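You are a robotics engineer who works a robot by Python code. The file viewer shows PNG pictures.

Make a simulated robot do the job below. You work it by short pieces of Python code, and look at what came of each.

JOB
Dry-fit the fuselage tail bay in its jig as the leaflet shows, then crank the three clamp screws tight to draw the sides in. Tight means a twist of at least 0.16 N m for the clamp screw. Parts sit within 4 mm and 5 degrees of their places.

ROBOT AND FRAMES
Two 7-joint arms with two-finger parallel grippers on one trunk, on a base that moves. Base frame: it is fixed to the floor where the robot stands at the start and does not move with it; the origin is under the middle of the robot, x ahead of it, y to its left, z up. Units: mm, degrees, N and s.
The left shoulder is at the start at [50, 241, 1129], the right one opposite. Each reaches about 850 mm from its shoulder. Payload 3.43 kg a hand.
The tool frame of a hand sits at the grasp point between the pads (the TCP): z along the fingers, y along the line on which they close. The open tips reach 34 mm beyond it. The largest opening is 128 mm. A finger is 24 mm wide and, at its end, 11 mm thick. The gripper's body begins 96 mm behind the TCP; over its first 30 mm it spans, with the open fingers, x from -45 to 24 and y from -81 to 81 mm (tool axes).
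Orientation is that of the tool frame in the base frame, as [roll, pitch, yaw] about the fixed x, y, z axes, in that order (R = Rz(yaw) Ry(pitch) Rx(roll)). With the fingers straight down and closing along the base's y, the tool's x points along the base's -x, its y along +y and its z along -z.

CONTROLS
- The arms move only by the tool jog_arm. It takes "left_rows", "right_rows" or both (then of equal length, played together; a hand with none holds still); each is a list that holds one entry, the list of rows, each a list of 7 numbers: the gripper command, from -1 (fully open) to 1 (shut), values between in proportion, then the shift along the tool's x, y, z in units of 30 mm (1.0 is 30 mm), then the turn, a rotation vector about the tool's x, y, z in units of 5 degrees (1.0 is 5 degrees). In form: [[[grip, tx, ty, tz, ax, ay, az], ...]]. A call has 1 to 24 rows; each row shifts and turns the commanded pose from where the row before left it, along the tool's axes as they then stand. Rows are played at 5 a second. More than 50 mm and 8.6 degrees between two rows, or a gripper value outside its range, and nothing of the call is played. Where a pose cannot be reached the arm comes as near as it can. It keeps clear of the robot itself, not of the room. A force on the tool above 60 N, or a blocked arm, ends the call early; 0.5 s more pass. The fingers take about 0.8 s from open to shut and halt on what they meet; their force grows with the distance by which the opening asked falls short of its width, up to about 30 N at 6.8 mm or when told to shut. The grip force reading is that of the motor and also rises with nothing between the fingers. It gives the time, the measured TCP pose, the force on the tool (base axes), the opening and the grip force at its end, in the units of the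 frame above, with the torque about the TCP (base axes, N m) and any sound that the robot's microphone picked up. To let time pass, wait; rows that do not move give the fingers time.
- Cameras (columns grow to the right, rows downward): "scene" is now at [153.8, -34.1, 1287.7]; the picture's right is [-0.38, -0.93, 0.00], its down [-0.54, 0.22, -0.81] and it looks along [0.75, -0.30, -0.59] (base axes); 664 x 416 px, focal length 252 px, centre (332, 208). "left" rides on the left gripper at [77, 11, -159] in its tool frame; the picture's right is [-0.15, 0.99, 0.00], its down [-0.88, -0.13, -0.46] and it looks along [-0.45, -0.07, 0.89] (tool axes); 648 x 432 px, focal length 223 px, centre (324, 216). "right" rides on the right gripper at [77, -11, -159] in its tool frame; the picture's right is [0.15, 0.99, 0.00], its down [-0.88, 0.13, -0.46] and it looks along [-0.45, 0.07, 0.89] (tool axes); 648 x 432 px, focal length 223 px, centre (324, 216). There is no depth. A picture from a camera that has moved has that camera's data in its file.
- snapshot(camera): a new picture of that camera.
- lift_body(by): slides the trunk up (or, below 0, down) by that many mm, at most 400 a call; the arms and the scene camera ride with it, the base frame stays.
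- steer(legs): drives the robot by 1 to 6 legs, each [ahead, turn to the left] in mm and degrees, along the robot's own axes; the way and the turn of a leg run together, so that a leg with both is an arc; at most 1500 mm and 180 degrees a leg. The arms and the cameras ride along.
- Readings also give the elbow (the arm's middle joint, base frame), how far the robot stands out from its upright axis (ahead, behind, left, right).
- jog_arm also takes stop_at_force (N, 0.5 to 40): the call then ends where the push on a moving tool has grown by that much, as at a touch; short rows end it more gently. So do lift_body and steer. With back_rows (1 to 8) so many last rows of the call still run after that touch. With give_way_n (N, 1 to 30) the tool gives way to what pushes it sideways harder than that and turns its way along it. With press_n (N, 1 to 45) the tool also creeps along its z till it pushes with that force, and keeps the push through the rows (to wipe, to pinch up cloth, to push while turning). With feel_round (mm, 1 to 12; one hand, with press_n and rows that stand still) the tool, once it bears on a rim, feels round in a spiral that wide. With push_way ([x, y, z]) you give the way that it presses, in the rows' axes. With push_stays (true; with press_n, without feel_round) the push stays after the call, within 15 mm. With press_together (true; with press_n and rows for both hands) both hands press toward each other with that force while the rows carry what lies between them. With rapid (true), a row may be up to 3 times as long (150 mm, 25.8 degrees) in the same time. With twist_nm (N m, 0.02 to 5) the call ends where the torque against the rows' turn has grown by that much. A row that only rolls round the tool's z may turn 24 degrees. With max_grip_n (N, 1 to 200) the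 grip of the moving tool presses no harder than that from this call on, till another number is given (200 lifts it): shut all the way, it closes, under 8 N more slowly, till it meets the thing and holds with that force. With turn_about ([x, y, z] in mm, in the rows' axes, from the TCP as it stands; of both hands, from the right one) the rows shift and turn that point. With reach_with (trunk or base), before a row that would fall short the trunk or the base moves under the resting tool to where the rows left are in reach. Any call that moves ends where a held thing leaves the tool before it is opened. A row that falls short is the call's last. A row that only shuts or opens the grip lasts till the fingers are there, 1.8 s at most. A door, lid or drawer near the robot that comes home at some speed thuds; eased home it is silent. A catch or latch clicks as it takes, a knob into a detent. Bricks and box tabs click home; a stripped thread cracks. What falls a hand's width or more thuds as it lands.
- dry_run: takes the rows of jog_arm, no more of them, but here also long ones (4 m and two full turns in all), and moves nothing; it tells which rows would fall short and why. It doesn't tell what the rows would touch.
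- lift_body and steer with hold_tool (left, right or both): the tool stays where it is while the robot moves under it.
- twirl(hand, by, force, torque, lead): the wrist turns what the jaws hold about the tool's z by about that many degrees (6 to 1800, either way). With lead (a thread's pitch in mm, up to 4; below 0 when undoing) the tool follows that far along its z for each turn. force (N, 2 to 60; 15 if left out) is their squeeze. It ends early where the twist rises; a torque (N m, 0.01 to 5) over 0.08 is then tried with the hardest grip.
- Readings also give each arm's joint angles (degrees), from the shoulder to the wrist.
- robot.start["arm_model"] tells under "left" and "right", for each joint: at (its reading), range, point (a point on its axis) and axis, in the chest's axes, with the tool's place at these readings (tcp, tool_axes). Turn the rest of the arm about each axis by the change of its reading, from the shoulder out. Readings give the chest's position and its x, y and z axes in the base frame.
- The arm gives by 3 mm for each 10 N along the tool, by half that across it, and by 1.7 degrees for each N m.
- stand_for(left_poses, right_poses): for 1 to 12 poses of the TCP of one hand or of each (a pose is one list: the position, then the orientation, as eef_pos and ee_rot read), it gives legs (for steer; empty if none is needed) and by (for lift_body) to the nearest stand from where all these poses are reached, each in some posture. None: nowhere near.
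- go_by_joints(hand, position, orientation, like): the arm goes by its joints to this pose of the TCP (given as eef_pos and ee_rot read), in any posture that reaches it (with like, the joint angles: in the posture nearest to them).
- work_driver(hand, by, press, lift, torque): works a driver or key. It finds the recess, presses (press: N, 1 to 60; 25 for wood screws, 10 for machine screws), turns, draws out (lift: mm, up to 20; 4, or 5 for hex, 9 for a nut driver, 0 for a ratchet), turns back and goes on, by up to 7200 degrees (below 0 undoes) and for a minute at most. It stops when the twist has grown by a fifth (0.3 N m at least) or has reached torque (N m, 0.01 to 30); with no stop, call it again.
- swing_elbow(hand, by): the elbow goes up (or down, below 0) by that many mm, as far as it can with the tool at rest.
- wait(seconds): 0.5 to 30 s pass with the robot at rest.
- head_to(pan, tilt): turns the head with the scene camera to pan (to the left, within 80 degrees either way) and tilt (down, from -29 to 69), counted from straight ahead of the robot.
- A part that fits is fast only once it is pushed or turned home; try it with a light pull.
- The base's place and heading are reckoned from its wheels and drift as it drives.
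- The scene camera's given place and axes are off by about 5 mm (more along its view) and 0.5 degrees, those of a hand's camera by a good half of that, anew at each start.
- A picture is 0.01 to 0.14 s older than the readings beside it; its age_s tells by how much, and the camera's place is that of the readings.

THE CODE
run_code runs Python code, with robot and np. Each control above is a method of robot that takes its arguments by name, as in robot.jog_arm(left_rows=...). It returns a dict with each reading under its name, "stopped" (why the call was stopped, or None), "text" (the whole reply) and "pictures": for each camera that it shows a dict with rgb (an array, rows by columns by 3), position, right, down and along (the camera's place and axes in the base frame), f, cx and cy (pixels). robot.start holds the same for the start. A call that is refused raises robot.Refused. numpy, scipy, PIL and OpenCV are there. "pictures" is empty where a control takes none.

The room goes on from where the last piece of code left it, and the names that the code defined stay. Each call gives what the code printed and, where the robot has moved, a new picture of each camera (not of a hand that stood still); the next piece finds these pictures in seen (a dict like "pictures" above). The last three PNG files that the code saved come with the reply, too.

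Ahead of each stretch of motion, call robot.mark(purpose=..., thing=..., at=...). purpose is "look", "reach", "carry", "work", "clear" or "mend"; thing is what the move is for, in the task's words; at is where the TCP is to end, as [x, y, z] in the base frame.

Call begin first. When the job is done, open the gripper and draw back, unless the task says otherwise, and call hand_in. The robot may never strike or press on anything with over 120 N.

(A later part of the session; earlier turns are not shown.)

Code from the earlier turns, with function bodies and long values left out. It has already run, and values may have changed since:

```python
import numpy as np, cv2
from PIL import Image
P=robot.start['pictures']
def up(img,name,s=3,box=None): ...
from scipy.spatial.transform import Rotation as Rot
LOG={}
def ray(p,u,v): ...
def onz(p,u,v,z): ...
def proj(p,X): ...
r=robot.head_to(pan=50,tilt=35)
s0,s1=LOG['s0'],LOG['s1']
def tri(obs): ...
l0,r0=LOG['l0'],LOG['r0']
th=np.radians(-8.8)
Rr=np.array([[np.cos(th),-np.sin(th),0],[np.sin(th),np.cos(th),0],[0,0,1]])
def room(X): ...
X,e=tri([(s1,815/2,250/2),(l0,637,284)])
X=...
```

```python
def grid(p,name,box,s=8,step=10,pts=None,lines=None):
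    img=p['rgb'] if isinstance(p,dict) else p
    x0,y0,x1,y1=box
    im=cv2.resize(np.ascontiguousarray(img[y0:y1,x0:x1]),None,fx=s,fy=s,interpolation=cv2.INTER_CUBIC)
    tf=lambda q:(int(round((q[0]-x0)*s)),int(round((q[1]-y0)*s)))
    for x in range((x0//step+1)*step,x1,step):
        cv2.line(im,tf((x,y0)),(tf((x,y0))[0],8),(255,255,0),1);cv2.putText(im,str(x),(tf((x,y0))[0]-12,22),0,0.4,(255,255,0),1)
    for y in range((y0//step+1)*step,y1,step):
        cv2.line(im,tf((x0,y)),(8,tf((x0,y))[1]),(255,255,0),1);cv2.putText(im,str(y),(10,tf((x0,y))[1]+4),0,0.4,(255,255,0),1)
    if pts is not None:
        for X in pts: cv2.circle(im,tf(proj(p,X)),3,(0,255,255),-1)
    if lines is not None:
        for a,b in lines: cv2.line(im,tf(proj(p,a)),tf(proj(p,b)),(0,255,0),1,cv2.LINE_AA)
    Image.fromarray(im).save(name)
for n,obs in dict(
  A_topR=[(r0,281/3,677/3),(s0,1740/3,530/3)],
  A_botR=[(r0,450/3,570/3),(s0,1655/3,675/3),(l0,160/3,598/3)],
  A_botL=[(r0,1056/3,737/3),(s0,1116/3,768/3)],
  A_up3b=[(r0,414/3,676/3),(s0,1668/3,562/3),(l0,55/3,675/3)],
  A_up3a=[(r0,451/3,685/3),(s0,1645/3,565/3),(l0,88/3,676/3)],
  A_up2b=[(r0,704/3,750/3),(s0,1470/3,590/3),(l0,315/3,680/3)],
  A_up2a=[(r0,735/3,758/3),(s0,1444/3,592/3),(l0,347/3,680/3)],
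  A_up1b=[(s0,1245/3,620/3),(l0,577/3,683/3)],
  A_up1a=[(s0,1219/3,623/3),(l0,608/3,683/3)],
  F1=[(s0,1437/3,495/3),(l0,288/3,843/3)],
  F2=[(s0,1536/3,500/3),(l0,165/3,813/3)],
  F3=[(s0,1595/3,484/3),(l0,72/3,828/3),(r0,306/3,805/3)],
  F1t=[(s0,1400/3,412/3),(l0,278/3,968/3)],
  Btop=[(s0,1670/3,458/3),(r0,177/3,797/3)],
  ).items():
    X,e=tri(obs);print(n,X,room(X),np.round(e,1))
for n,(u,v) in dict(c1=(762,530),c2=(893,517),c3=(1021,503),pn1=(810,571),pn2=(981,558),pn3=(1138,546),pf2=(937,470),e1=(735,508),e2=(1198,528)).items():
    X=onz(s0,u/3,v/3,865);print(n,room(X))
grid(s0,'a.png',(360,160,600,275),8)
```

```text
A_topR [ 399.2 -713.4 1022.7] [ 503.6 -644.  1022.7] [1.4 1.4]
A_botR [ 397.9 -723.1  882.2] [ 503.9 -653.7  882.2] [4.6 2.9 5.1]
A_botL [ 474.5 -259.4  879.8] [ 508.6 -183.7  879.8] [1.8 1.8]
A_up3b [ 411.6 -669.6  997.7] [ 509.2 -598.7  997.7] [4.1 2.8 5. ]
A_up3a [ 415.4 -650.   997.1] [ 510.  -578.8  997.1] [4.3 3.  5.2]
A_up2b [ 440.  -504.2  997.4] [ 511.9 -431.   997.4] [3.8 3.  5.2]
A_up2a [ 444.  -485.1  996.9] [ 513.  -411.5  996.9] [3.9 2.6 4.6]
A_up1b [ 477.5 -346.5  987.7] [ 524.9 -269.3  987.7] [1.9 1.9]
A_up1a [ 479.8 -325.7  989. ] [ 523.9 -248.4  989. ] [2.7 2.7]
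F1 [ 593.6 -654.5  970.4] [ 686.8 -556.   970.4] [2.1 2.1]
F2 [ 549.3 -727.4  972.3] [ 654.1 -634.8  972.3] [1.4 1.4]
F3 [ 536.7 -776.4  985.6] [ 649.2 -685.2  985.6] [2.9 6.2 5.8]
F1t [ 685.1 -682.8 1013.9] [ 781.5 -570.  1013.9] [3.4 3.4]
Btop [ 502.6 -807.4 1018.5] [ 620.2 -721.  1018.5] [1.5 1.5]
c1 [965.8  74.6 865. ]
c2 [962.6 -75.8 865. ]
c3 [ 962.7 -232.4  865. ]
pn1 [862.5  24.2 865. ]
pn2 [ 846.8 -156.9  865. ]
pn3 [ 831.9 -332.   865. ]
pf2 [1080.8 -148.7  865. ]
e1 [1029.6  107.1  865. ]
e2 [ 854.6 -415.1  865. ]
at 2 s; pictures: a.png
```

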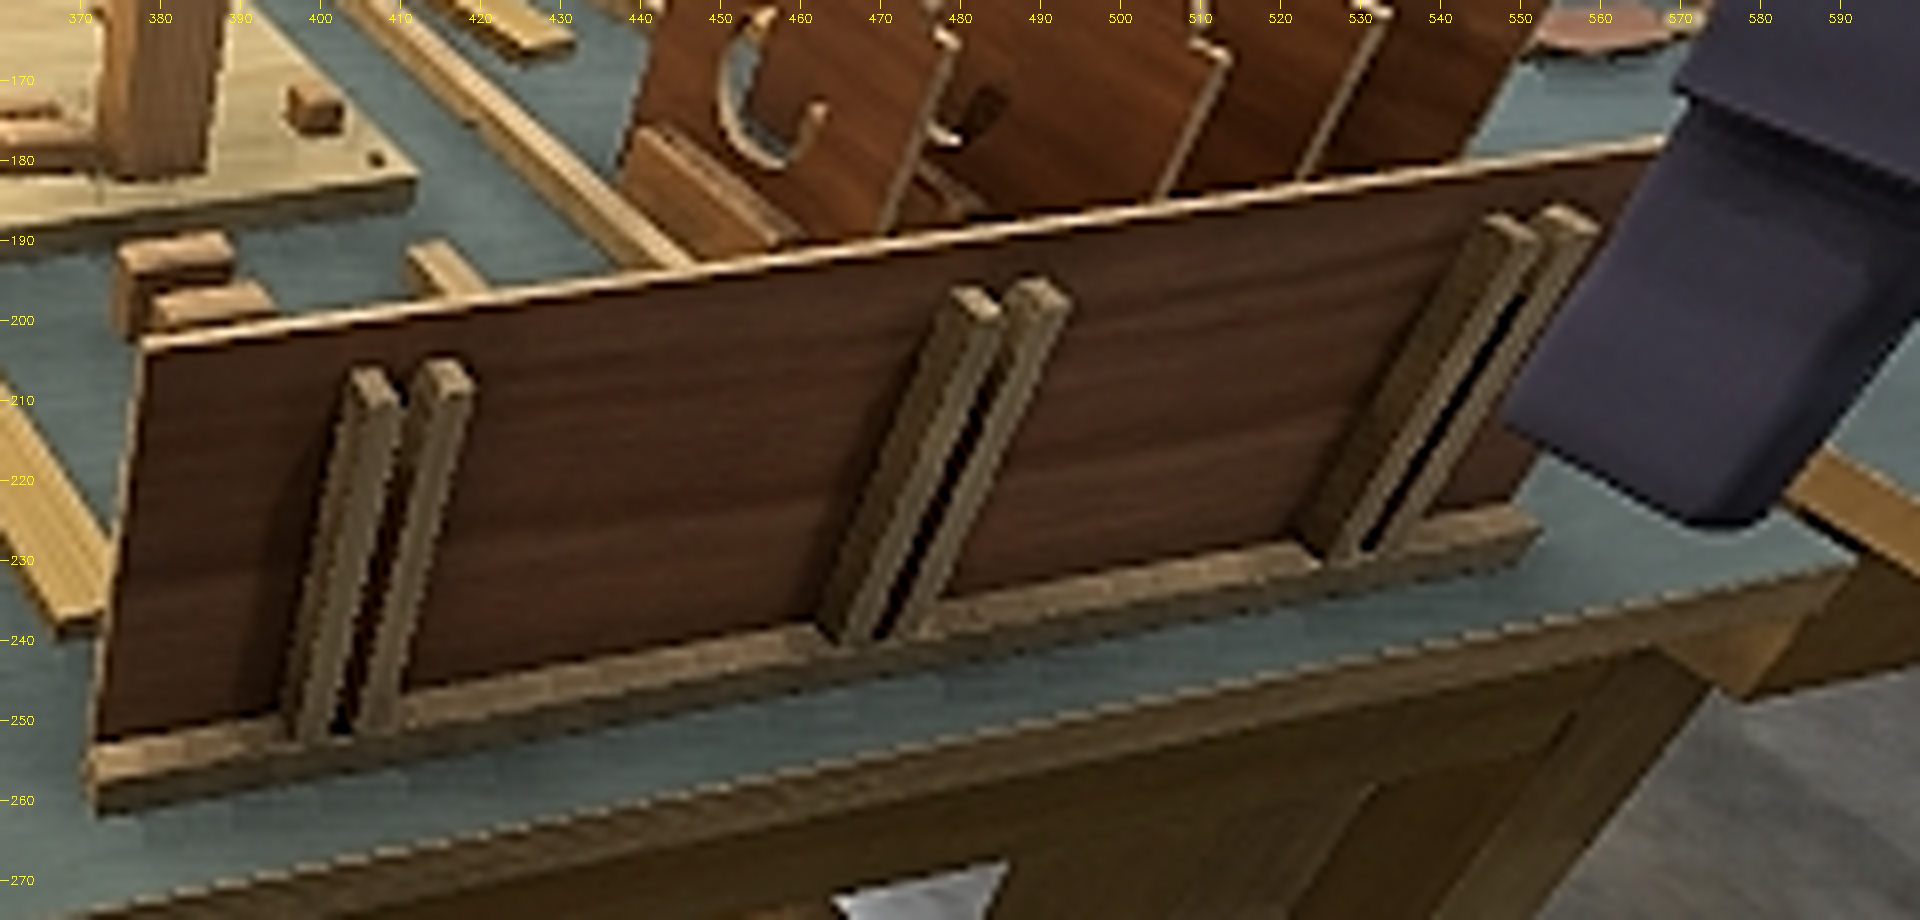

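```python
grid(s0,'a.png',(230,115,420,210),10)
grid(s0,'b.png',(370,100,570,200),9)
```

```text
at 2 s; pictures: a.png, b.png
```

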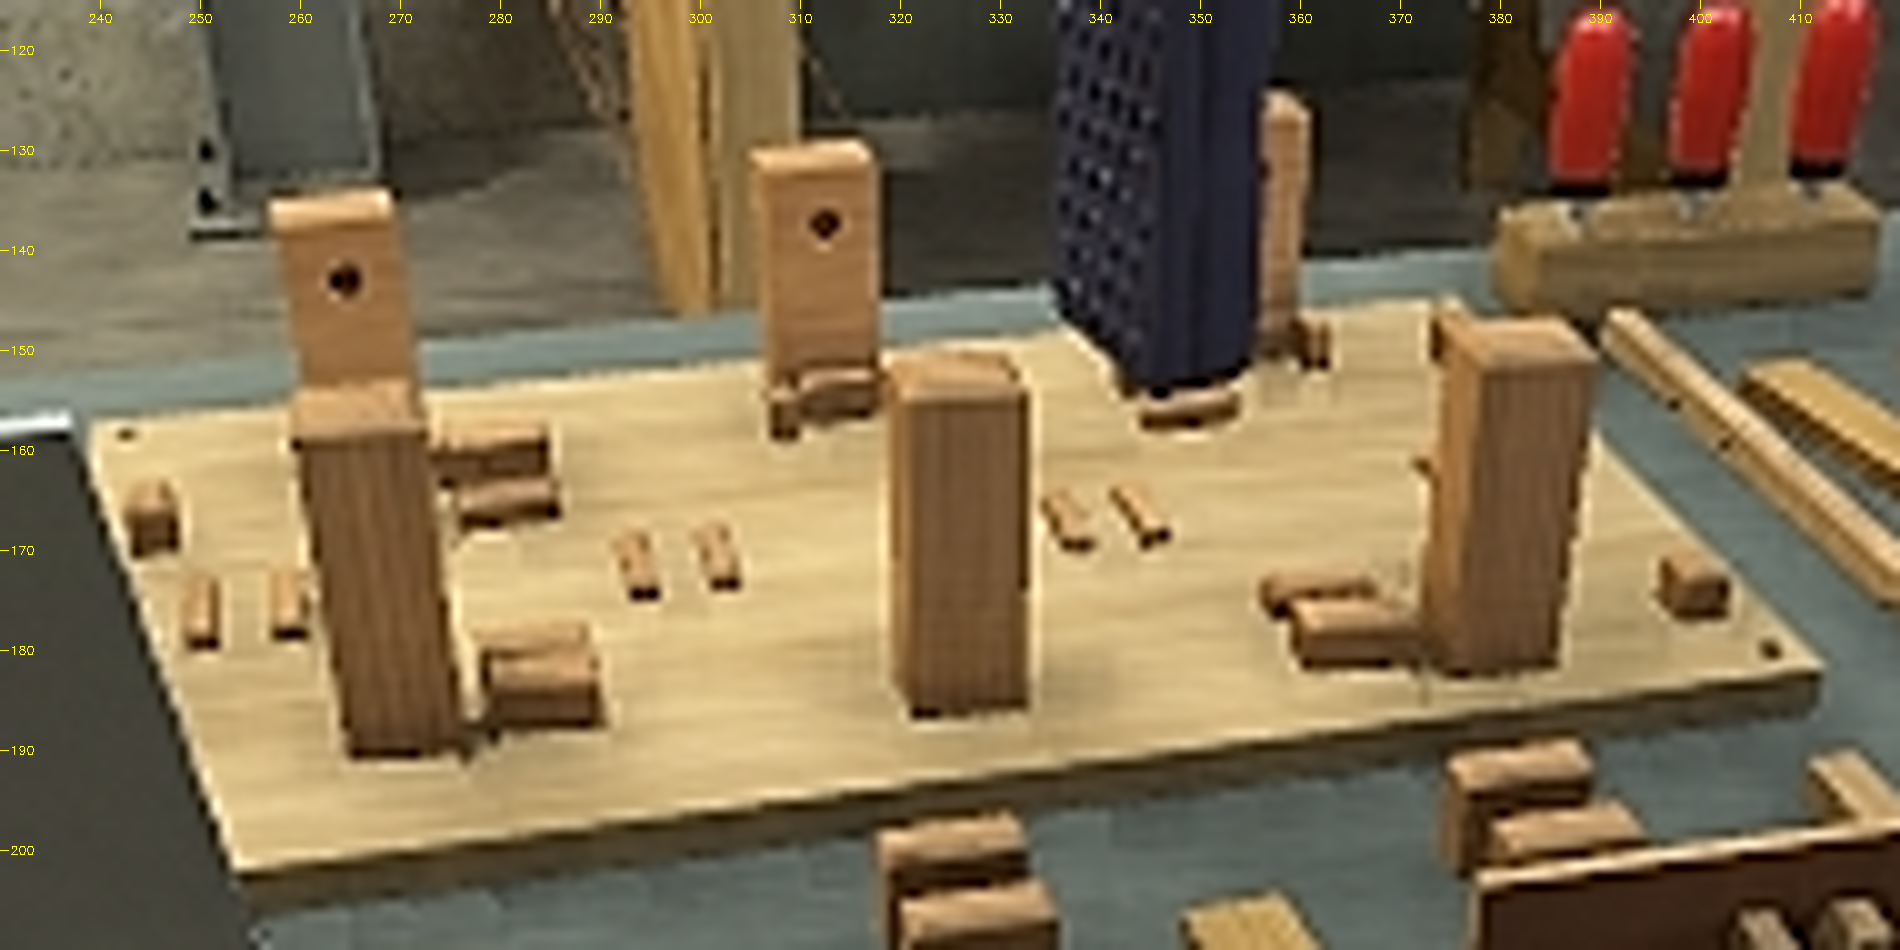

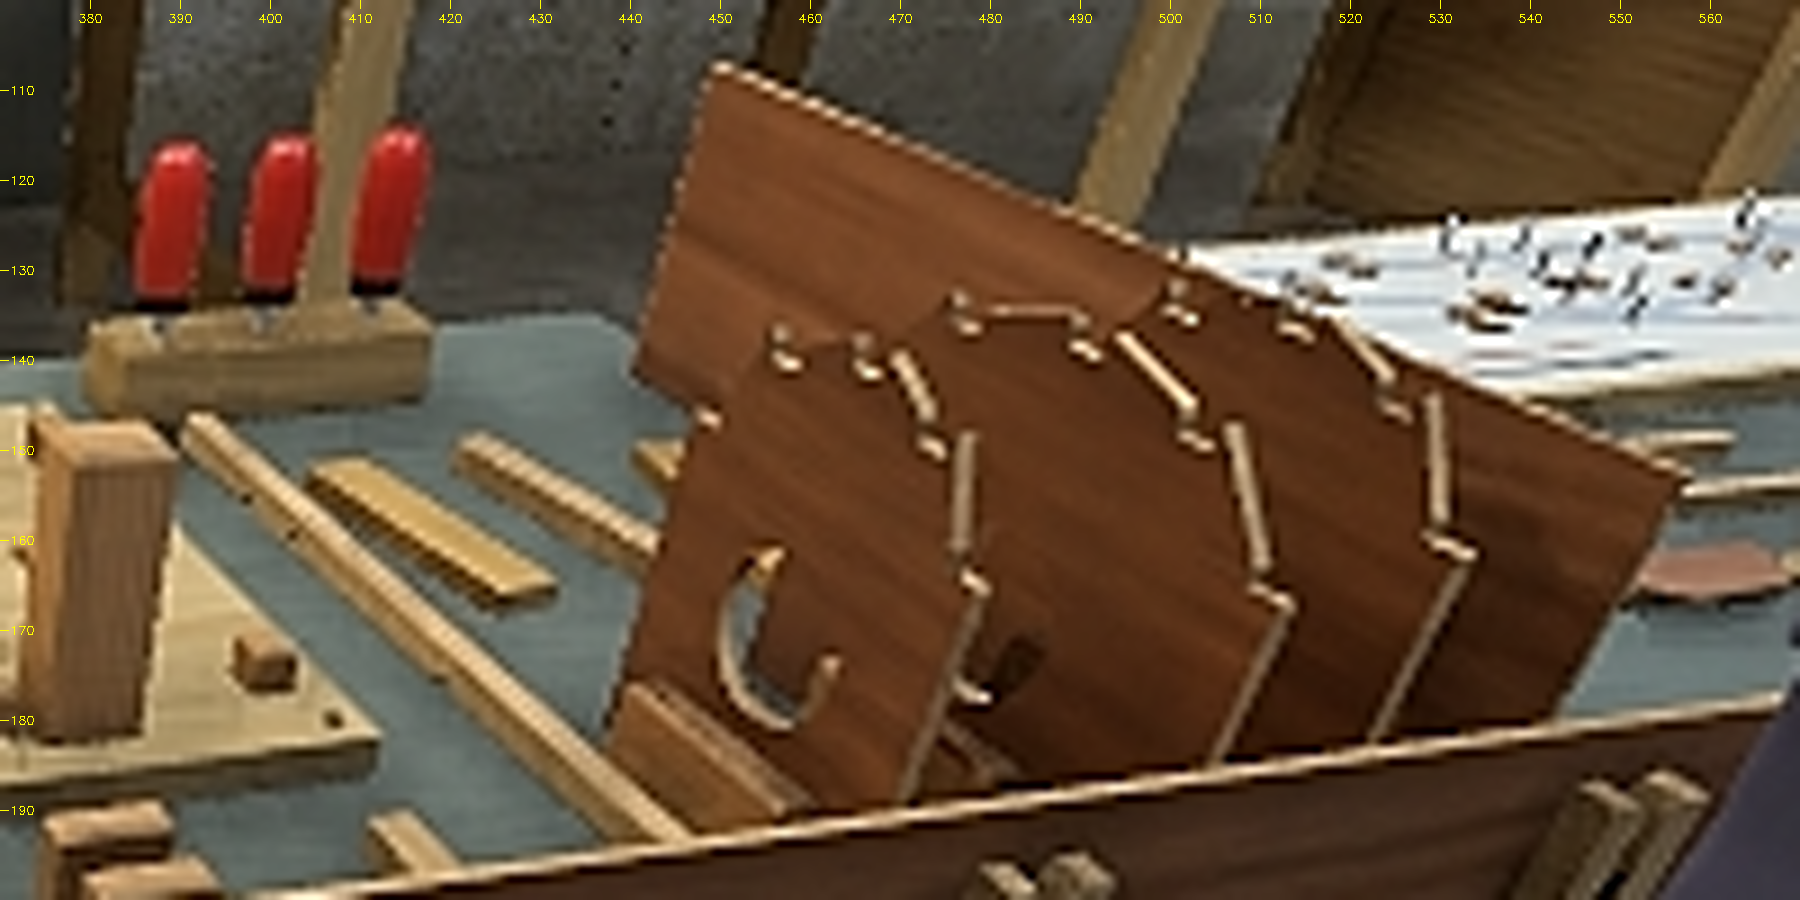

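```python
from scipy.optimize import least_squares, minimize
from scipy.spatial.transform import Slerp
AM=robot.start['arm_model']
S=dict(r)   # latest readings
def upd(r):
    global S
    S={**S,**{k:v for k,v in r.items() if k!='pictures'}}; S['stopped']=r.get('stopped'); return r
def E2R(e): return Rot.from_euler('xyz',e,degrees=True).as_matrix()
def R2E(R): return Rot.from_matrix(R).as_euler('xyz',degrees=True)
def RV(v): return Rot.from_rotvec(np.radians(np.asarray(v,float))).as_matrix()
def Rz(a): return RV([0,0,a])
def pose(h): return np.array(S[h+'_eef_pos'],float),E2R(S[h+'_ee_rot'])
def chest(): return np.array(S['chest position'],float),np.array(S['chest axes'],float).T
def fk(h,q,full=False):
    m=AM[h];R=np.eye(3);t=np.zeros(3);pts=[]
    for i in range(7):
        a=np.array(m['axis'][i]);a=a/np.linalg.norm(a);p=np.array(m['point'][i])
        pts.append(R@p+t)
        Ri=RV(a*(q[i]-m['at'][i]));t=R@(p-Ri@p)+t;R=R@Ri
    T=R@np.array(m['tcp'])+t;RR=R@np.array(m['tool_axes']).T
    return (T,RR,np.array(pts)) if full else (T,RR)
def ik(h,p,R,q0=None,ch=None,w=0.02,margin=2):
    c,C=ch if ch is not None else chest()
    pl=C.T@(np.asarray(p)-c);Rl=C.T@R
    rg=np.array(AM[h]['range']);lo,hi=rg[:,0]+margin,rg[:,1]-margin
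    q0=np.clip(np.array(q0 if q0 is not None else S[h+'_joint angles'],float),lo+.01,hi-.01)
    def f(q):
        T,RR=fk(h,q);return np.r_[T-pl,np.degrees(Rot.from_matrix(RR.T@Rl).as_rotvec())*3,w*(q-q0)]
    s=least_squares(f,q0,bounds=(lo,hi),xtol=1e-5,ftol=1e-5)
    T,RR,pts=fk(h,s.x,True)
    return s.x,float(np.linalg.norm(s.fun[:6])),(pts@C.T+c)
CAM={'left':(np.array([77,11,-159.]),np.array([[-0.15,0.99,0],[-0.88,-0.13,-0.46],[-0.45,-0.07,0.89]])),'right':None}
for h,pp in (('left',l0),('right',r0)):
    p=np.array(robot.start[h+'_eef_pos']);R=E2R(robot.start[h+'_ee_rot'])
    CAM[h]=(R.T@(pp['position']-p),np.array([R.T@pp['right'],R.T@pp['down'],R.T@pp['along']]))
def camat(h,p,R):
    o,A=CAM[h];return dict(position=p+R@o,right=R@A[0],down=R@A[1],along=R@A[2],f=223.,cx=324.,cy=216.)
def path(h,wps,v=45,w=8,start=None,blend=0,ease=True):
    """wps: list of (pos,R,grip). returns list of (pos,R,grip) samples"""
    p0,R0=start if start is not None else pose(h)
    Ps=[p0]+[np.asarray(x[0],float) for x in wps];Rs=[R0]+[x[1] for x in wps];G=[GR[h]]+[x[2] for x in wps]
    L=[max(np.linalg.norm(Ps[i+1]-Ps[i])/v,np.degrees(Rot.from_matrix(Rs[i].T@Rs[i+1]).magnitude())/w,1e-3) for i in range(len(wps))]
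    s=np.r_[0,np.cumsum(L)];T=s[-1]
    n=int(np.ceil(T+(1.0 if ease and T>1.5 else 0)))
    if ease and T>1.5 and n>=3:
        wv=np.ones(n);wv[0]=.55;wv[-1]=.45
    else: wv=np.ones(max(n,1))
    ts=np.cumsum(wv)/wv.sum()*T
    sl=Slerp(s,Rot.from_matrix(np.array(Rs)))
    Pa=np.array(Ps)
    def at(t): return np.array([np.interp(t,s,Pa[:,k]) for k in range(3)])
    out=[]
    for t in ts:
        t=min(t,T);b=min(blend,t,T-t)
        p=np.mean([at(t+x) for x in np.linspace(-b,b,9)],0)
        out.append((p,sl([t]).as_matrix()[0],float(np.interp(t,s,G))))
    return out
def torows(h,smp,start=None):
    p,R=start if start is not None else pose(h);rows=[]
    for q,Q,g in smp:
        rows.append([float(np.clip(g,-1,1))]+list(map(float,R.T@(q-p)/30))+list(map(float,np.degrees(Rot.from_matrix(R.T@Q).as_rotvec())/5)));p,R=q,Q
    return rows
GR={'left':-1.0,'right':-1.0}
def gw(w): return 1-2*w/128.
def brief(hs=('left','right')):
    print('t',S['t'],'stopped:',S['stopped'],'base',S['robot x, y, heading'],'chest z',S['chest position'][2])
    for h in hs: print(' ',h,S[h+'_eef_pos'],S[h+'_ee_rot'],'F',S[h+'_wrist_force'],'T',S[h+'_ft_torque'],'w',S[h+'_width'],S[h+'_grip_force'],'\n     q',S[h+'_joint angles'],'elb',S[h+'_elbow'])
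    for l in S['text'].split('\n'):
        if not (l.startswith(('left_','right_','t:','trunk tr','robot x','stands out','chest','head pan'))): print('  |',l)
print(fk('left',S['left_joint angles']),fk('right',[0,0,0,0,0,0,0],True),fk('left',[0,0,0,0,0,0,0],True))
for z in (860,):
    print(room(onz(s1,750/2,460/2,z)),room(onz(s0,592,229.5,z)),room(onz(s0,1320/3,405/3,z)),room(onz(s0,1180/3,425/3,z)),room(onz(s0,650/3,462/3,z)))
print(room(onz(s1,905/2,443/2,863)),room(onz(s1,1226/2,635/2,863)),room(onz(s0,330/3,750/3,863)),room(onz(s0,786/3,688/3,863)))
X,e=tri([(s1,885/2,325/2),(s0,15/3,625/3)]);print(room(X),e)
X,e=tri([(s1,1192/2,452/2),(s0,580/3,562/3)]);print(room(X),e)
for z in (1100,1127,1150):print(room(onz(s0,713/3,472/3,z)),room(onz(s1,815/2,250/2,z)),room(onz(l0,637,284,z)))
```

```text
(array([367.9, -58.2,  91.6]), array([[-1.,  0., -0.],
       [ 0.,  1.,  0.],
       [ 0.,  0., -1.]])) (array([  50.1, -241.1, -846.1]), array([[-1.,  0.,  0.],
       [ 0.,  1.,  0.],
       [-0.,  0., -1.]]), array([[  50. , -176.7,    0. ],
       [  50. , -241.1,    0. ],
       [  50. , -241.1,  -93. ],
       [  70. , -241.1, -310.1],
       [  50.1, -241.1, -406.1],
       [  50.1, -241.1, -610.1],
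       [  50.1, -241.1, -665.1]])) (array([  50.1,  241.2, -846. ]), array([[-1., -0.,  0.],
       [-0.,  1., -0.],
       [-0., -0., -1.]]), array([[  50. ,  176.8,    0. ],
       [  50. ,  241.2,    0. ],
       [  50. ,  241.2,  -93. ],
       [  70. ,  241.2, -310. ],
       [  50. ,  241.2, -406. ],
       [  50.1,  241.2, -610. ],
       [  50.1,  241.2, -665. ]]))
[479.8 467.3 860. ] [ 484.1 -778.7  860. ] [1194.1 -790.1  860. ] [1166.3 -535.3  860. ] [1207.8  227.2  860. ]
[681.9 382.6 863. ] [689.6  46.4 863. ] [684.2 397.4 863. ] [677.9  51.4 863. ]
[ 531.8  361.  1083.7] [1.0586557083459278, 1.0586557083462647]
[ 553.3  128.9 1075.2] [1.6810683598522698, 1.6810683598521439]
[ 594.8   56.3 1100. ] [ 603.3  529.1 1100. ] [ 563.7  524.3 1100. ]
[ 531.9   46.7 1127. ] [ 533.8  466.3 1127. ] [ 537.8  473.8 1127. ]
[ 478.2   38.6 1150. ] [ 474.7  412.7 1150. ] [ 515.8  430.7 1150. ]
at 2 s; pictures: none, as the robot has not moved
```

```python
mask=np.zeros((432,648),np.uint8)
for poly in ([(80,1296),(290,1030),(400,890),(1500,765),(1620,820),(1650,920),(1944,1190),(1944,1296)],[(420,890),(650,660),(730,590),(755,590),(770,650),(650,880)],[(1325,795),(1185,590),(1190,530),(1270,575),(1330,590),(1550,765)]):
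    cv2.fillPoly(mask,[np.round(np.array(poly)/3).astype(np.int32)],1)
free=np.pad(1-mask,1)
sd=(cv2.distanceTransform(free,cv2.DIST_L2,3)-cv2.distanceTransform(1-free,cv2.DIST_L2,3))[1:-1,1:-1]
from scipy.ndimage import map_coordinates
def leafpt(a,b): return np.array([690-(690-537)*b,470-423*a,868+(1127-868)*b])  # room
G=np.array([leafpt(a,b) for a in np.linspace(0.01,.99,9) for b in np.linspace(0.02,.98,7)])
nrm=np.array([259,0,153.]);nrm/=np.linalg.norm(nrm)
def leafdist(X):
    e1=np.array([-153,0,259.]);L=np.linalg.norm(e1);e1/=L
    d=X-np.array([690,0,868.]);s=np.clip(d@e1,0,L);v=np.clip(X[:,1],47,470)
    Q=np.array([690,0,868.])+s[:,None]*e1;Q[:,1]=v
    return np.linalg.norm(X-Q,axis=1)
def score(q,c,verbose=False):
    T,R,pts=fk('left',q,True);T=T+c;pts=pts+c
    cam=camat('left',T,R);z=(G-cam['position'])@cam['along']
    if z.min()<20: return 1e3-z.min()
    uv=proj(cam,G);cl=np.clip(uv,0,[647,431])
    vis=map_coordinates(sd,[cl[:,1],cl[:,0]],order=1)-np.linalg.norm(uv-cl,axis=1)
    g=uv.reshape(9,7,2);da=np.linalg.norm(np.diff(g,axis=0),axis=2)/52;db=np.linalg.norm(np.diff(g,axis=1),axis=2)/48
    res=min(np.percentile(da,15),np.percentile(db,15))
    arm=np.r_[np.linspace(pts[2],pts[3],5),np.linspace(pts[3],pts[5],8),np.linspace(pts[5],T-96*R[:,2],4)]
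    tips=np.array([T+R@[0,s*75,k] for s in(-1,1) for k in (34,-30,-96,-130)]+[cam['position']])
    cl1=leafdist(arm).min()-65;cl2=leafdist(tips).min()-15
    pen=np.mean(np.clip(2-vis,0,None))*0.15+max(0,45-cl1)*.05+max(0,50-cl2)*.05+max(0,1020-tips[:,2].min())*.05+(1 if (cam['position']-G[0])@nrm<0 else 0)*10
    if verbose: print('res',res,'hidden',(vis<0).sum(),'clear',cl1,cl2,'T',T,R2E(R),'cam',cam['position'],'q',q)
    return -res+pen
rg=np.array(AM['left']['range']);rng=np.random.default_rng(0)
for c in (np.array([260,0,1229.]),np.array([260,0,1129.])):
    out=[]
    for yaw in (0,90,-90,180):
        for dv in (150,260):
            R=RV([0,20,0])@E2R([180,0,yaw])
            q,e,_=ik('left',[740,dv,1130],R,ch=(c,np.eye(3)),margin=5)
            s=minimize(score,q,args=(c,),method='Powell',bounds=list(zip(rg[:,0]+4,rg[:,1]-4)),options=dict(maxfev=700))
            s2=minimize(score,q,args=(c,),method='Nelder-Mead',bounds=list(zip(rg[:,0]+4,rg[:,1]-4)),options=dict(maxfev=700))
            out+= [(s.fun,s.x),(s2.fun,s2.x)]
    out.sort(key=lambda x:x[0])
    for f,q in out[:4]: score(q,c,True)
```

```text
res 0.5449207639947551 hidden 0 clear 119.96072399398281 50.00000135612457 T [ 643.9  139.3 1162.3] [-173.7   15.2   23.8] cam [ 761.1  158.3 1294.8] q [118.5  32.8 -99.2  94.7 -50.9 102.2  86.1]
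res 0.6193907047046 hidden 3 clear 110.42527628655603 53.86268030137737 T [ 661.5  409.2 1115.5] [157.6  18.4 -14.6] cam [ 790.6  426.7 1236.6] q [ 122.5   61.8 -121.3   74.7  -53.3  111.     2.5]
res 0.44253347654794545 hidden 0 clear 152.70405881745756 80.11031771316735 T [ 518.  -105.1 1201.3] [165.3  12.1 -31.7] cam [ 624.6 -137.2 1340.1] q [ 166.   -17.8 -134.8   87.5 -160.   -78.4 -168. ]
res 0.4253350759283188 hidden 0 clear 151.04439632672344 70.5622577387179 T [ 540.6  237.3 1266.3] [161.   14.    3.7] cam [ 649.3  284.9 1398.8] q [125.   64.7 -81.2 109.4 -35.8 110.   71. ]
res 0.41086779660816497 hidden 0 clear 148.68179190699024 64.03647126132648 T [ 541.4  -79.3 1219.6] [162.8  22.1 -33.5] cam [ 669.1 -121.1 1336.2] q [ 159.6  -19.  -143.    59.8 -156.6 -111.  -164.6]
res 0.37864801615377386 hidden 0 clear 98.12508553133304 104.56879367635138 T [ 704.7  147.9 1135.7] [ 170.2  -20.7 -173.4] cam [ 691.9  131.3 1312.3] q [ 136.7    8.  -135.7   61.4  -28.1  110.8 -141.5]
res 0.3658892201861335 hidden 0 clear 107.04303937318852 112.13012146665523 T [ 714.1  236.7 1151.7] [-180.   -20.9 -169.8] cam [ 698.   246.5 1328.6] q [ 140.3   20.6 -143.    61.7  -26.2  110.1 -148.4]
res 0.3570279536882789 hidden 0 clear 149.3364070422445 111.14976467998426 T [ 576.5  322.6 1328.3] [133.3  11.8  16.7] cam [ 640.1  454.6 1429.2] q [ 162.7   66.2 -115.3   76.1  -22.5  110.2   62.4]
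at 2 s; pictures: none, as the robot has not moved
```

```python
robot.mark(purpose="look",thing="leaflet",at=[640,40,1165])
upd(robot.lift_body(by=95))
r=upd(robot.steer(legs=[[240,-8.8]]))
r=upd(robot.head_to(pan=-20,tilt=42))
brief();print(S['stands out'],S['chest position'],S['chest axes'])
def snap(c): return robot.snapshot(camera=c)['pictures'][c]
LOG['s2']=snap('scene');LOG['l2']=snap('left');LOG['r2']=snap('right')
up(LOG['s2']['rgb'],'a.png',3)
```

```text
t 7.5 stopped: None base [240.8, -23.0, -9.6] chest z 1222.9
  left [595.2, -138.3, 1314.8] [179.9, 0.1, 170.4] F [0.1, 0.5, -0.9] T [0.0, 0.0, -0.01] w 127.9 0.1 
     q [127.6, -4.5, -75.7, 60.6, -59.7, 115.4, -103.2] elb [561.9, 127.2, 1415.1]
  right [425.2, -419.4, 1270.2] [179.9, 0.0, 170.4] F [0.0, 0.2, -0.9] T [0.01, 0.0, -0.01] w 127.9 0.0 
     q [14.1, 115.5, 30.2, 113.7, -44.5, 115.3, -141.7] elb [185.9, -535.7, 1364.5]
[413.0, 280.0, 296.0, 589.0] [242.2, -19.9, 1222.9] [[0.9861, -0.1662, 0.0], [0.1662, 0.9861, 0.0], [0.0, 0.0, 1.0]]
at 7 s; pictures: scene, right, left, a.png
```

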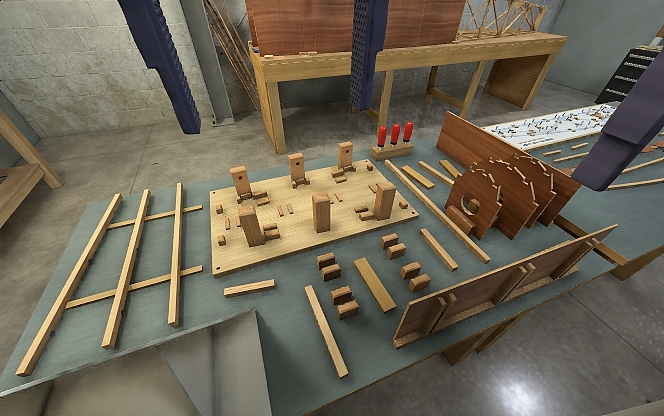

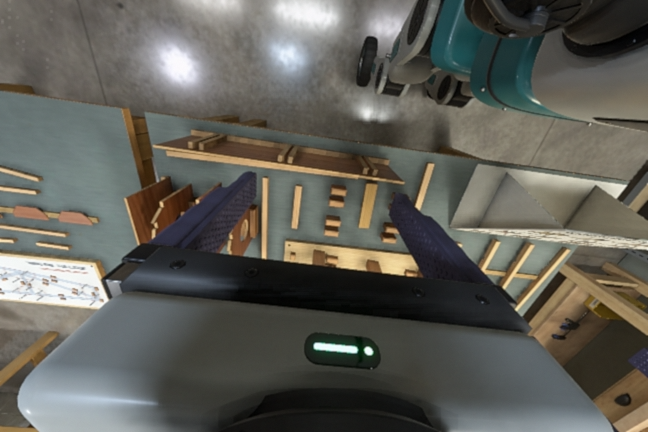

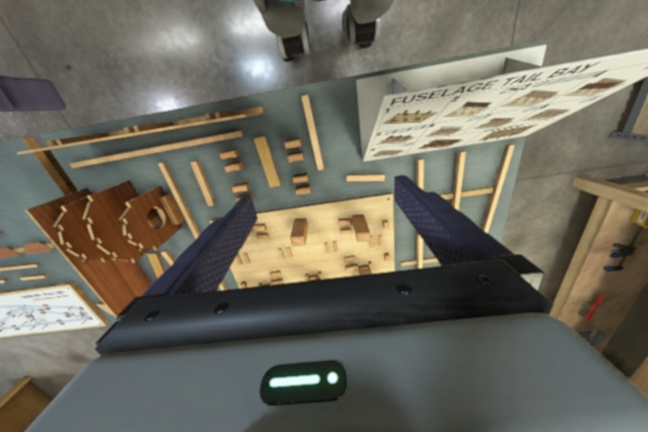

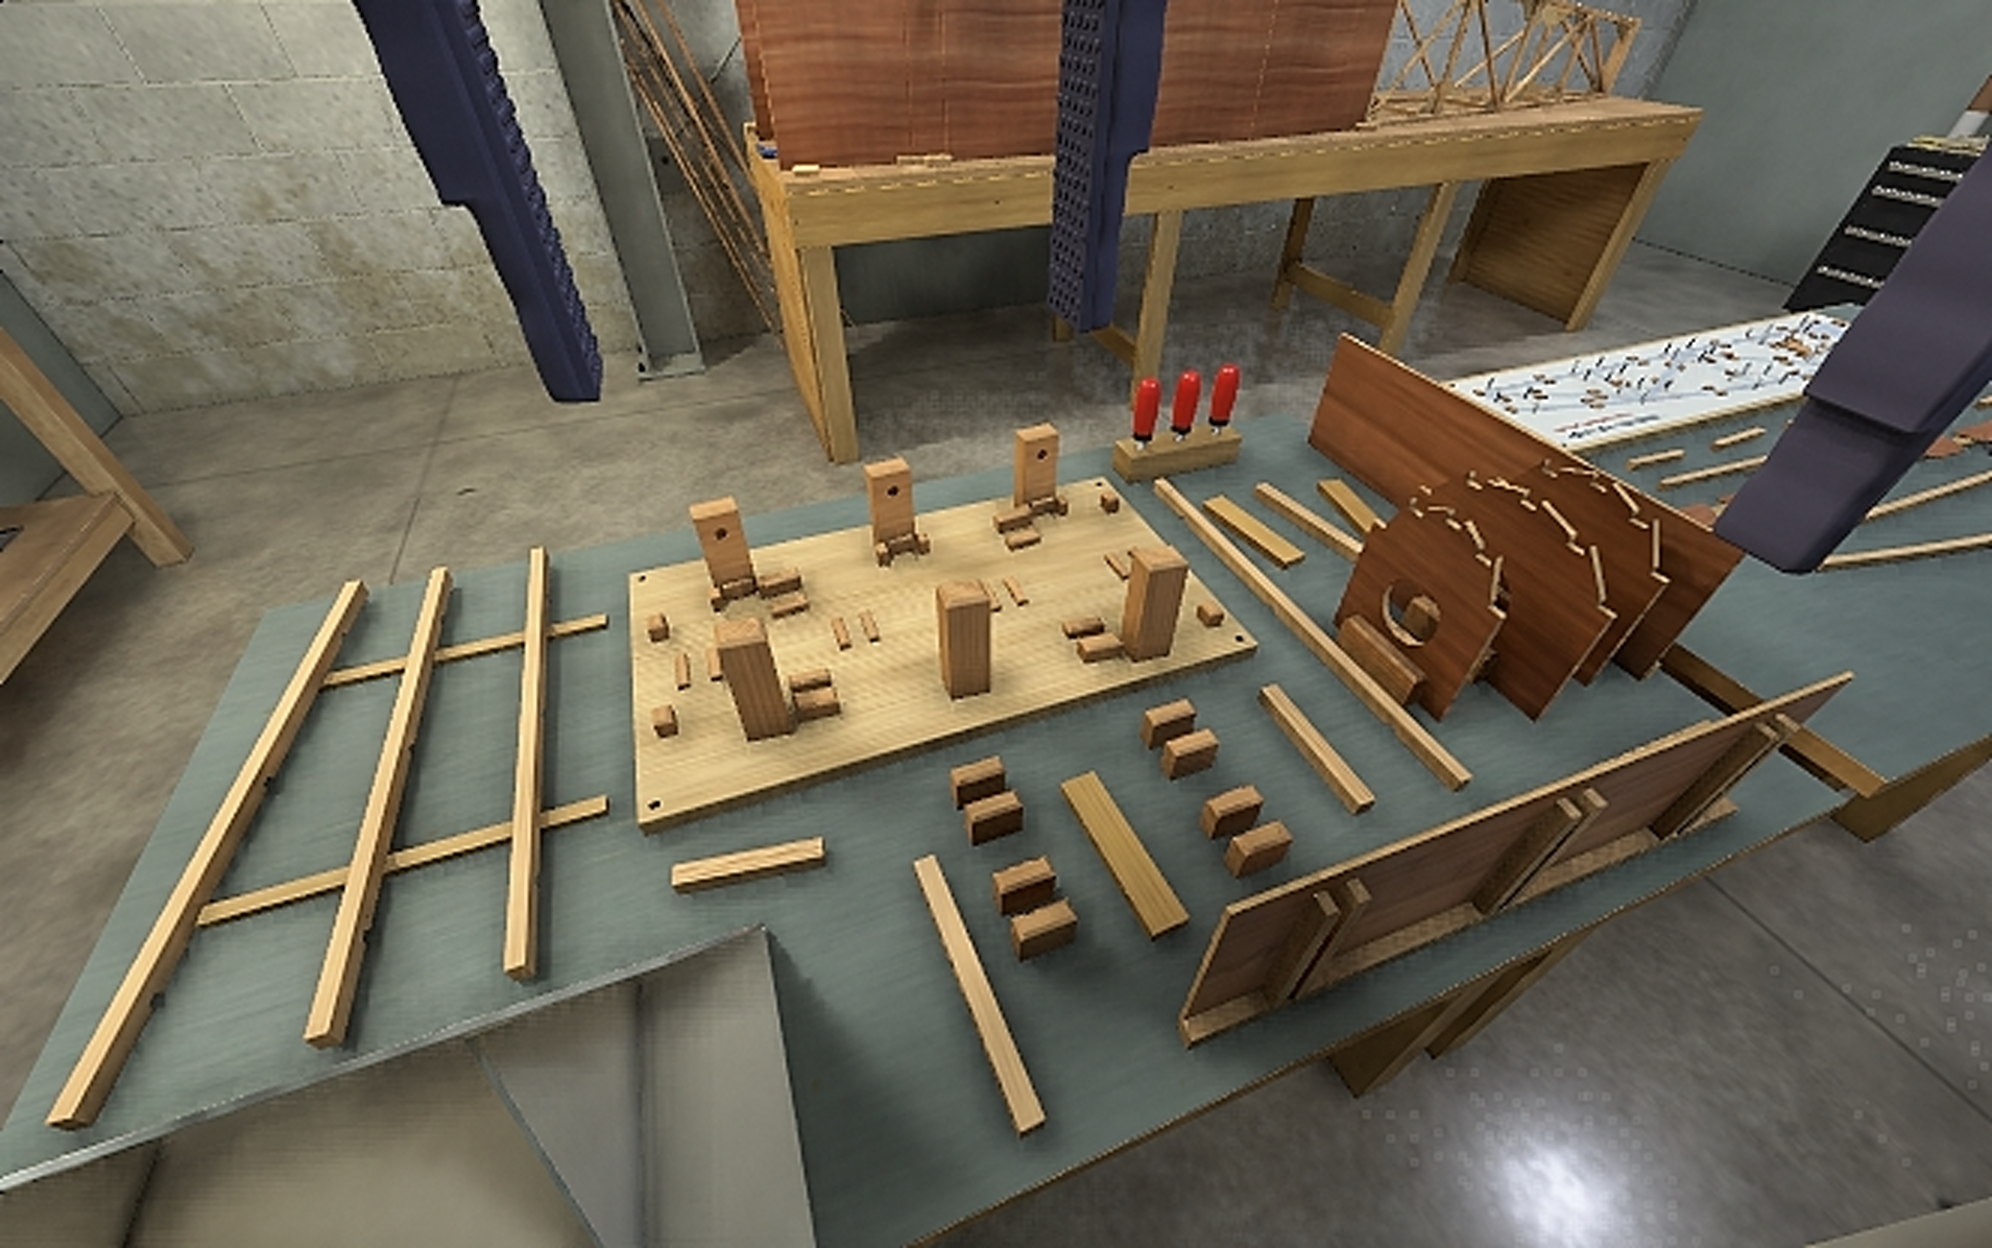

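```python
s2,l2,r2=LOG['s2'],LOG['l2'],LOG['r2']
for n,obs in dict(top=[(s0,713/3,472/3),(l2,384,95),(s2,765/3,928/3)],bot=[(l2,364,160),(r2,450,228)]).items():
    X,e=tri(obs);print(n,room(X),e)
c,C=chest();cr=room(c);print(cr)
best=[]
for q in ([118.5,32.8,-99.2,94.7,-50.9,102.2,86.1],[122.5,61.8,-121.3,74.7,-53.3,111.,2.5],[120,45,-110,80,-52,108,45]):
    q=np.array(q)
    for k in range(2):
        s=minimize(score,q,args=(cr,),method='Nelder-Mead',bounds=list(zip(rg[:,0]+4,rg[:,1]-4)),options=dict(maxfev=1200));q=s.x
    print(s.fun);score(q,cr,True);best.append((s.fun,q))
```

```text
top [ 534.5   37.6 1126.1] [9.458568800350928, 12.380713074128206, 21.449339041665716]
bot [689.4  54.4 856.8] [1.082615721173847, 1.0826157211738496]
[ 242.4   17.4 1222.9]
-0.7240582941667872
res 0.7424796937601406 hidden 1 clear 112.07387095469755 56.46015998474623 T [ 649.   121.2 1151.6] [-173.5   29.2   13.7] cam [ 795.7  125.5 1252.2] q [111.5  20.5 -99.4  74.1 -45.  111.   70.3]
-0.6925831374320464
res 0.8017190285743919 hidden 2 clear 122.03845077112024 50.000021518348575 T [ 663.1  388.9 1110.1] [-179.7   34.7    3.9] cam [ 817.4  386.3 1198.6] q [ 126.    38.4 -142.9   67.5  -43.8  111.    16.3]
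-0.6485303003707789
res 0.6510519058056508 hidden 0 clear 137.17314222025385 51.35222797402619 T [ 621.5  254.4 1200. ] [171.8  27.8   5.7] cam [ 761.9  279.  1306.6] q [ 131.7   43.7 -118.4   86.1  -35.6  108.6   49.2]
at 7 s; pictures: none, as the robot has not moved
```

```python
def W(p): return Rr@np.asarray(p,float)
def dry(h,smp):
    rows=torows(h,smp);out=robot.dry_run(**{h+'_rows':[rows[:24]]});print(out['text']);return out
def play(h,smp,**kw):
    r=None
    for i in range(0,len(smp),24):
        rows=torows(h,smp[i:i+24],start=None if i==0 else smp[i-1][:2])
        r=upd(robot.jog_arm(**{h+'_rows':[rows]},**kw));GR[h]=rows[-1][0]
        if r['stopped']: break
    return r
p0,R0=pose('left')
R1=Rr@E2R([-173.5,29.2,13.7]);p1=W([649,121,1155])
Rm=Rr@E2R([180-12,0,-85]);
Rm=Rr@RV([0,12,0])@E2R([180,0,-85])
smp=path('left',[(W([645,40,1270]),Rm,-1),(p1,R1,-1)],w=8.4,ease=False,blend=3)
print(len(smp));dry('left',smp)
q=S['left_joint angles']
for p,R,g in smp[::3]+[smp[-1]]:
    q,e,pts=ik('left',p,R,q);print(q,round(e,1))
```

```text
24
every row is in reach
[130.2  -3.1 -81.9  61.3 -54.6 113.  -97.5] 0.0
[130.4  -0.6 -87.1  62.2 -50.7 112.8 -76.7] 0.0
[130.7   2.4 -92.5  63.3 -46.5 111.9 -56.1] 0.0
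[131.1   6.  -98.1  65.3 -42.1 109.7 -35.8] 0.0
[ 131.7    8.8 -104.6   68.1  -38.2  107.3  -15.7] 0.0
[ 131.8    9.3 -112.1   69.5  -34.3  106.6    3.6] 0.0
[ 131.5   10.1 -119.8   71.4  -30.   104.8   22.6] 0.0
[ 131.1   11.5 -127.6   73.3  -25.4  101.9   40.9] 0.0
[ 131.    12.6 -132.8   74.9  -22.2   99.4   52.8] 0.0
at 7 s; pictures: scene
```

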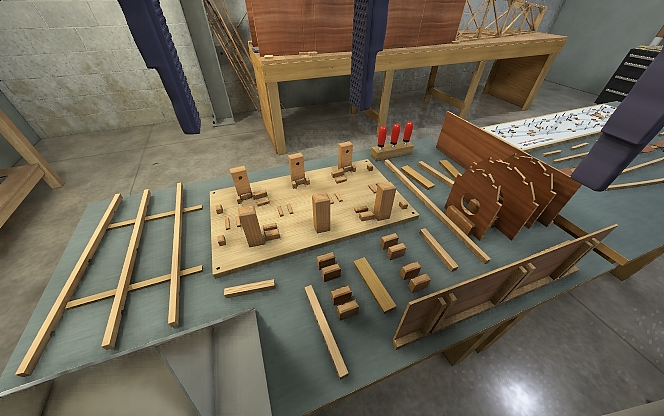

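```python
robot.mark(purpose="look",thing="leaflet",at=list(map(float,p1)))
play('left',smp);brief(['left'])
LOG['l3']=snap('left');LOG['s3']=snap('scene')
def avg(c,n=6):
    ps=[snap(c) for _ in range(n)];p=dict(ps[-1]);p['rgb']=np.mean([x['rgb'] for x in ps],0).round().astype(np.uint8);return p
def rect(p,O,ex,ey,w,h,s=4):
    xs,ys=np.meshgrid(np.arange(int(w*s))/s,np.arange(int(h*s))/s)
    X=np.asarray(O)+xs[...,None]*np.asarray(ex)+ys[...,None]*np.asarray(ey)
    uv=(proj(p,X)-0.5).astype(np.float32)
    return cv2.remap(p['rgb'],uv[...,0],uv[...,1],cv2.INTER_CUBIC)
ey=np.array([153,0,-259.]);ey/=np.linalg.norm(ey)
im=rect(LOG['l3'],W(np.array([537,35,1127])-15*ey),W([0,1,0]),W(ey),450,335,4.3)
Image.fromarray(im).save('a.png')
```

```text
t 12.6 stopped: None base [240.8, -23.0, -9.6] chest z 1221.4
  left [657.1, 20.6, 1154.4] [-173.8, 29.2, 5.0] F [0.5, 0.3, -0.3] T [-0.02, 0.01, 0.04] w 127.9 0.1 
     q [130.4, 13.6, -131.0, 75.2, -23.3, 99.7, 54.1] elb [577.8, 226.1, 1409.0]
  | left joints allow a turn about the tool's z of: [240.0, -130.0]
at 13 s; pictures: scene, left, a.png
```

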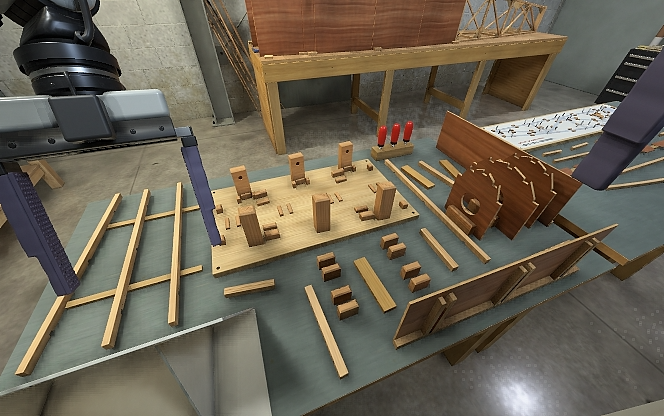

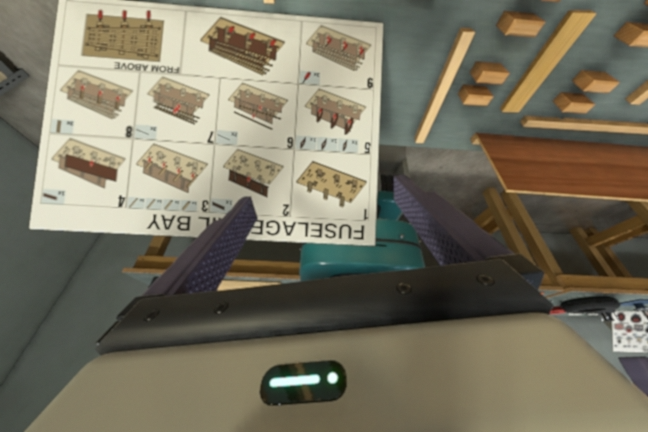

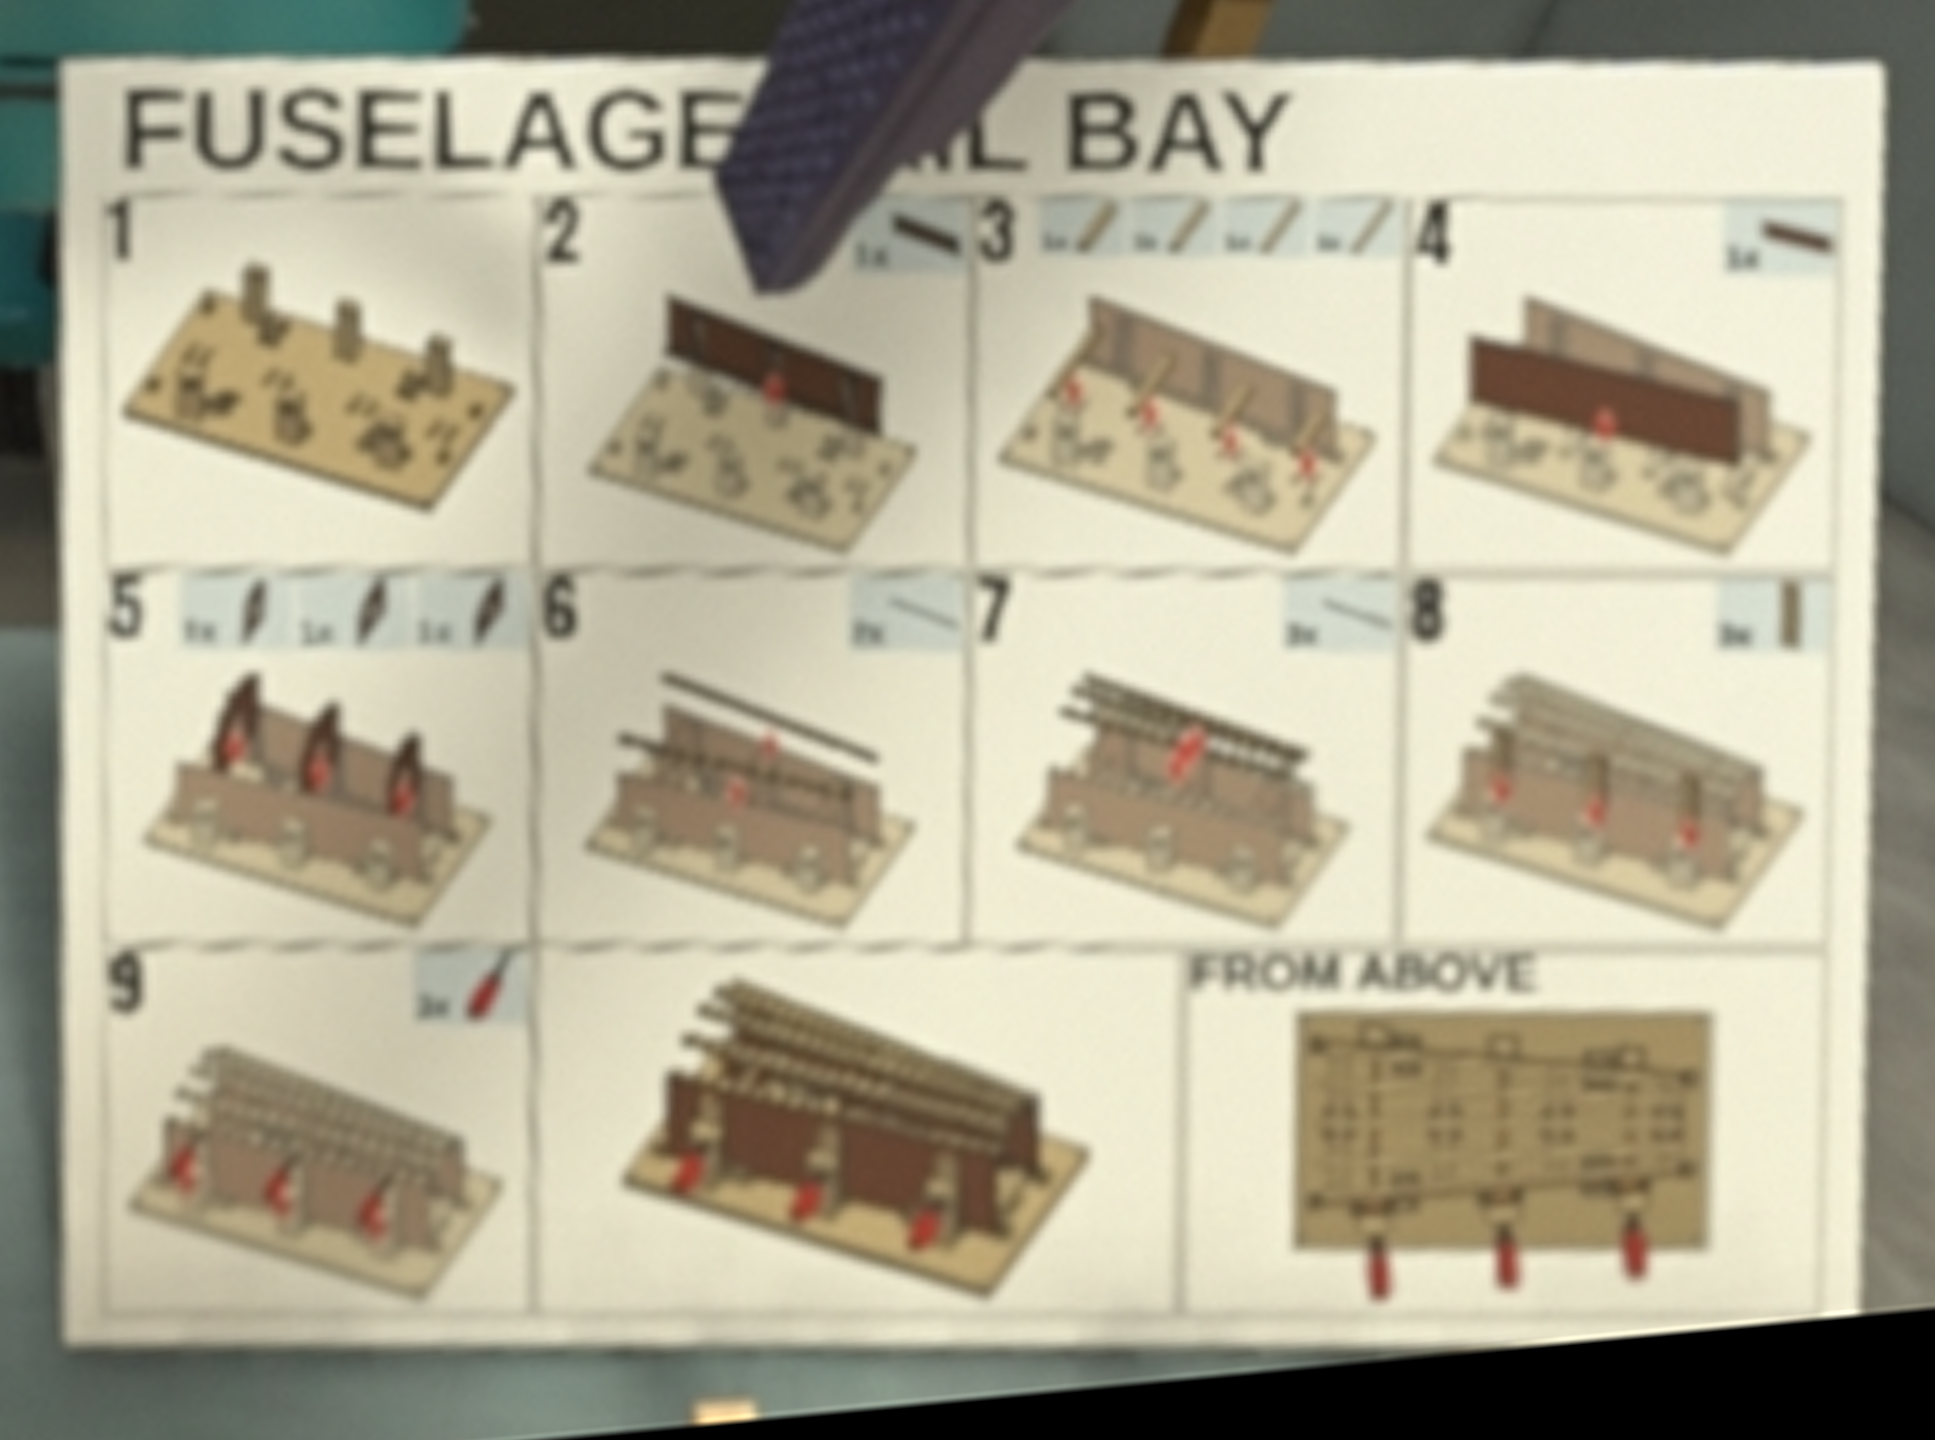

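```python
LOG['l3']=avg('left',10);LOG['s3']=avg('scene',6)
im=rect(LOG['l3'],W(np.array([537,35,1127])-15*ey),W([0,1,0]),W(ey),450,335,8)
def sharp(im,s,a=1.5):
    f=im.astype(np.float32);return np.clip(f+a*(f-cv2.GaussianBlur(f,(0,0),s)),0,255).astype(np.uint8)
im=sharp(im,14,1.6)
Image.fromarray(im[1750:2480,1000:3450]).resize((1960,584)).save('a.png')
top=rect(LOG['s3'],W([1260,520,866]),W([0,-1,0]),W([-1,0,0]),1340,820,1.45)
for v in range(-800,501,100):
    x=int((520-v)*1.45);cv2.line(top,(x,0),(x,12),(255,255,0),1);cv2.putText(top,str(v),(x-15,26),0,0.45,(255,255,0),1)
for u in range(500,1251,50):
    y=int((1260-u)*1.45);cv2.line(top,(0,y),(12,y),(255,255,0),1);cv2.putText(top,str(u),(14,y+4),0,0.45,(255,255,0),1)
Image.fromarray(top).save('b.png')
grid(r2,'c.png',(340,0,648,180),6)
```

```text
at 13 s; pictures: a.png, b.png, c.png
```

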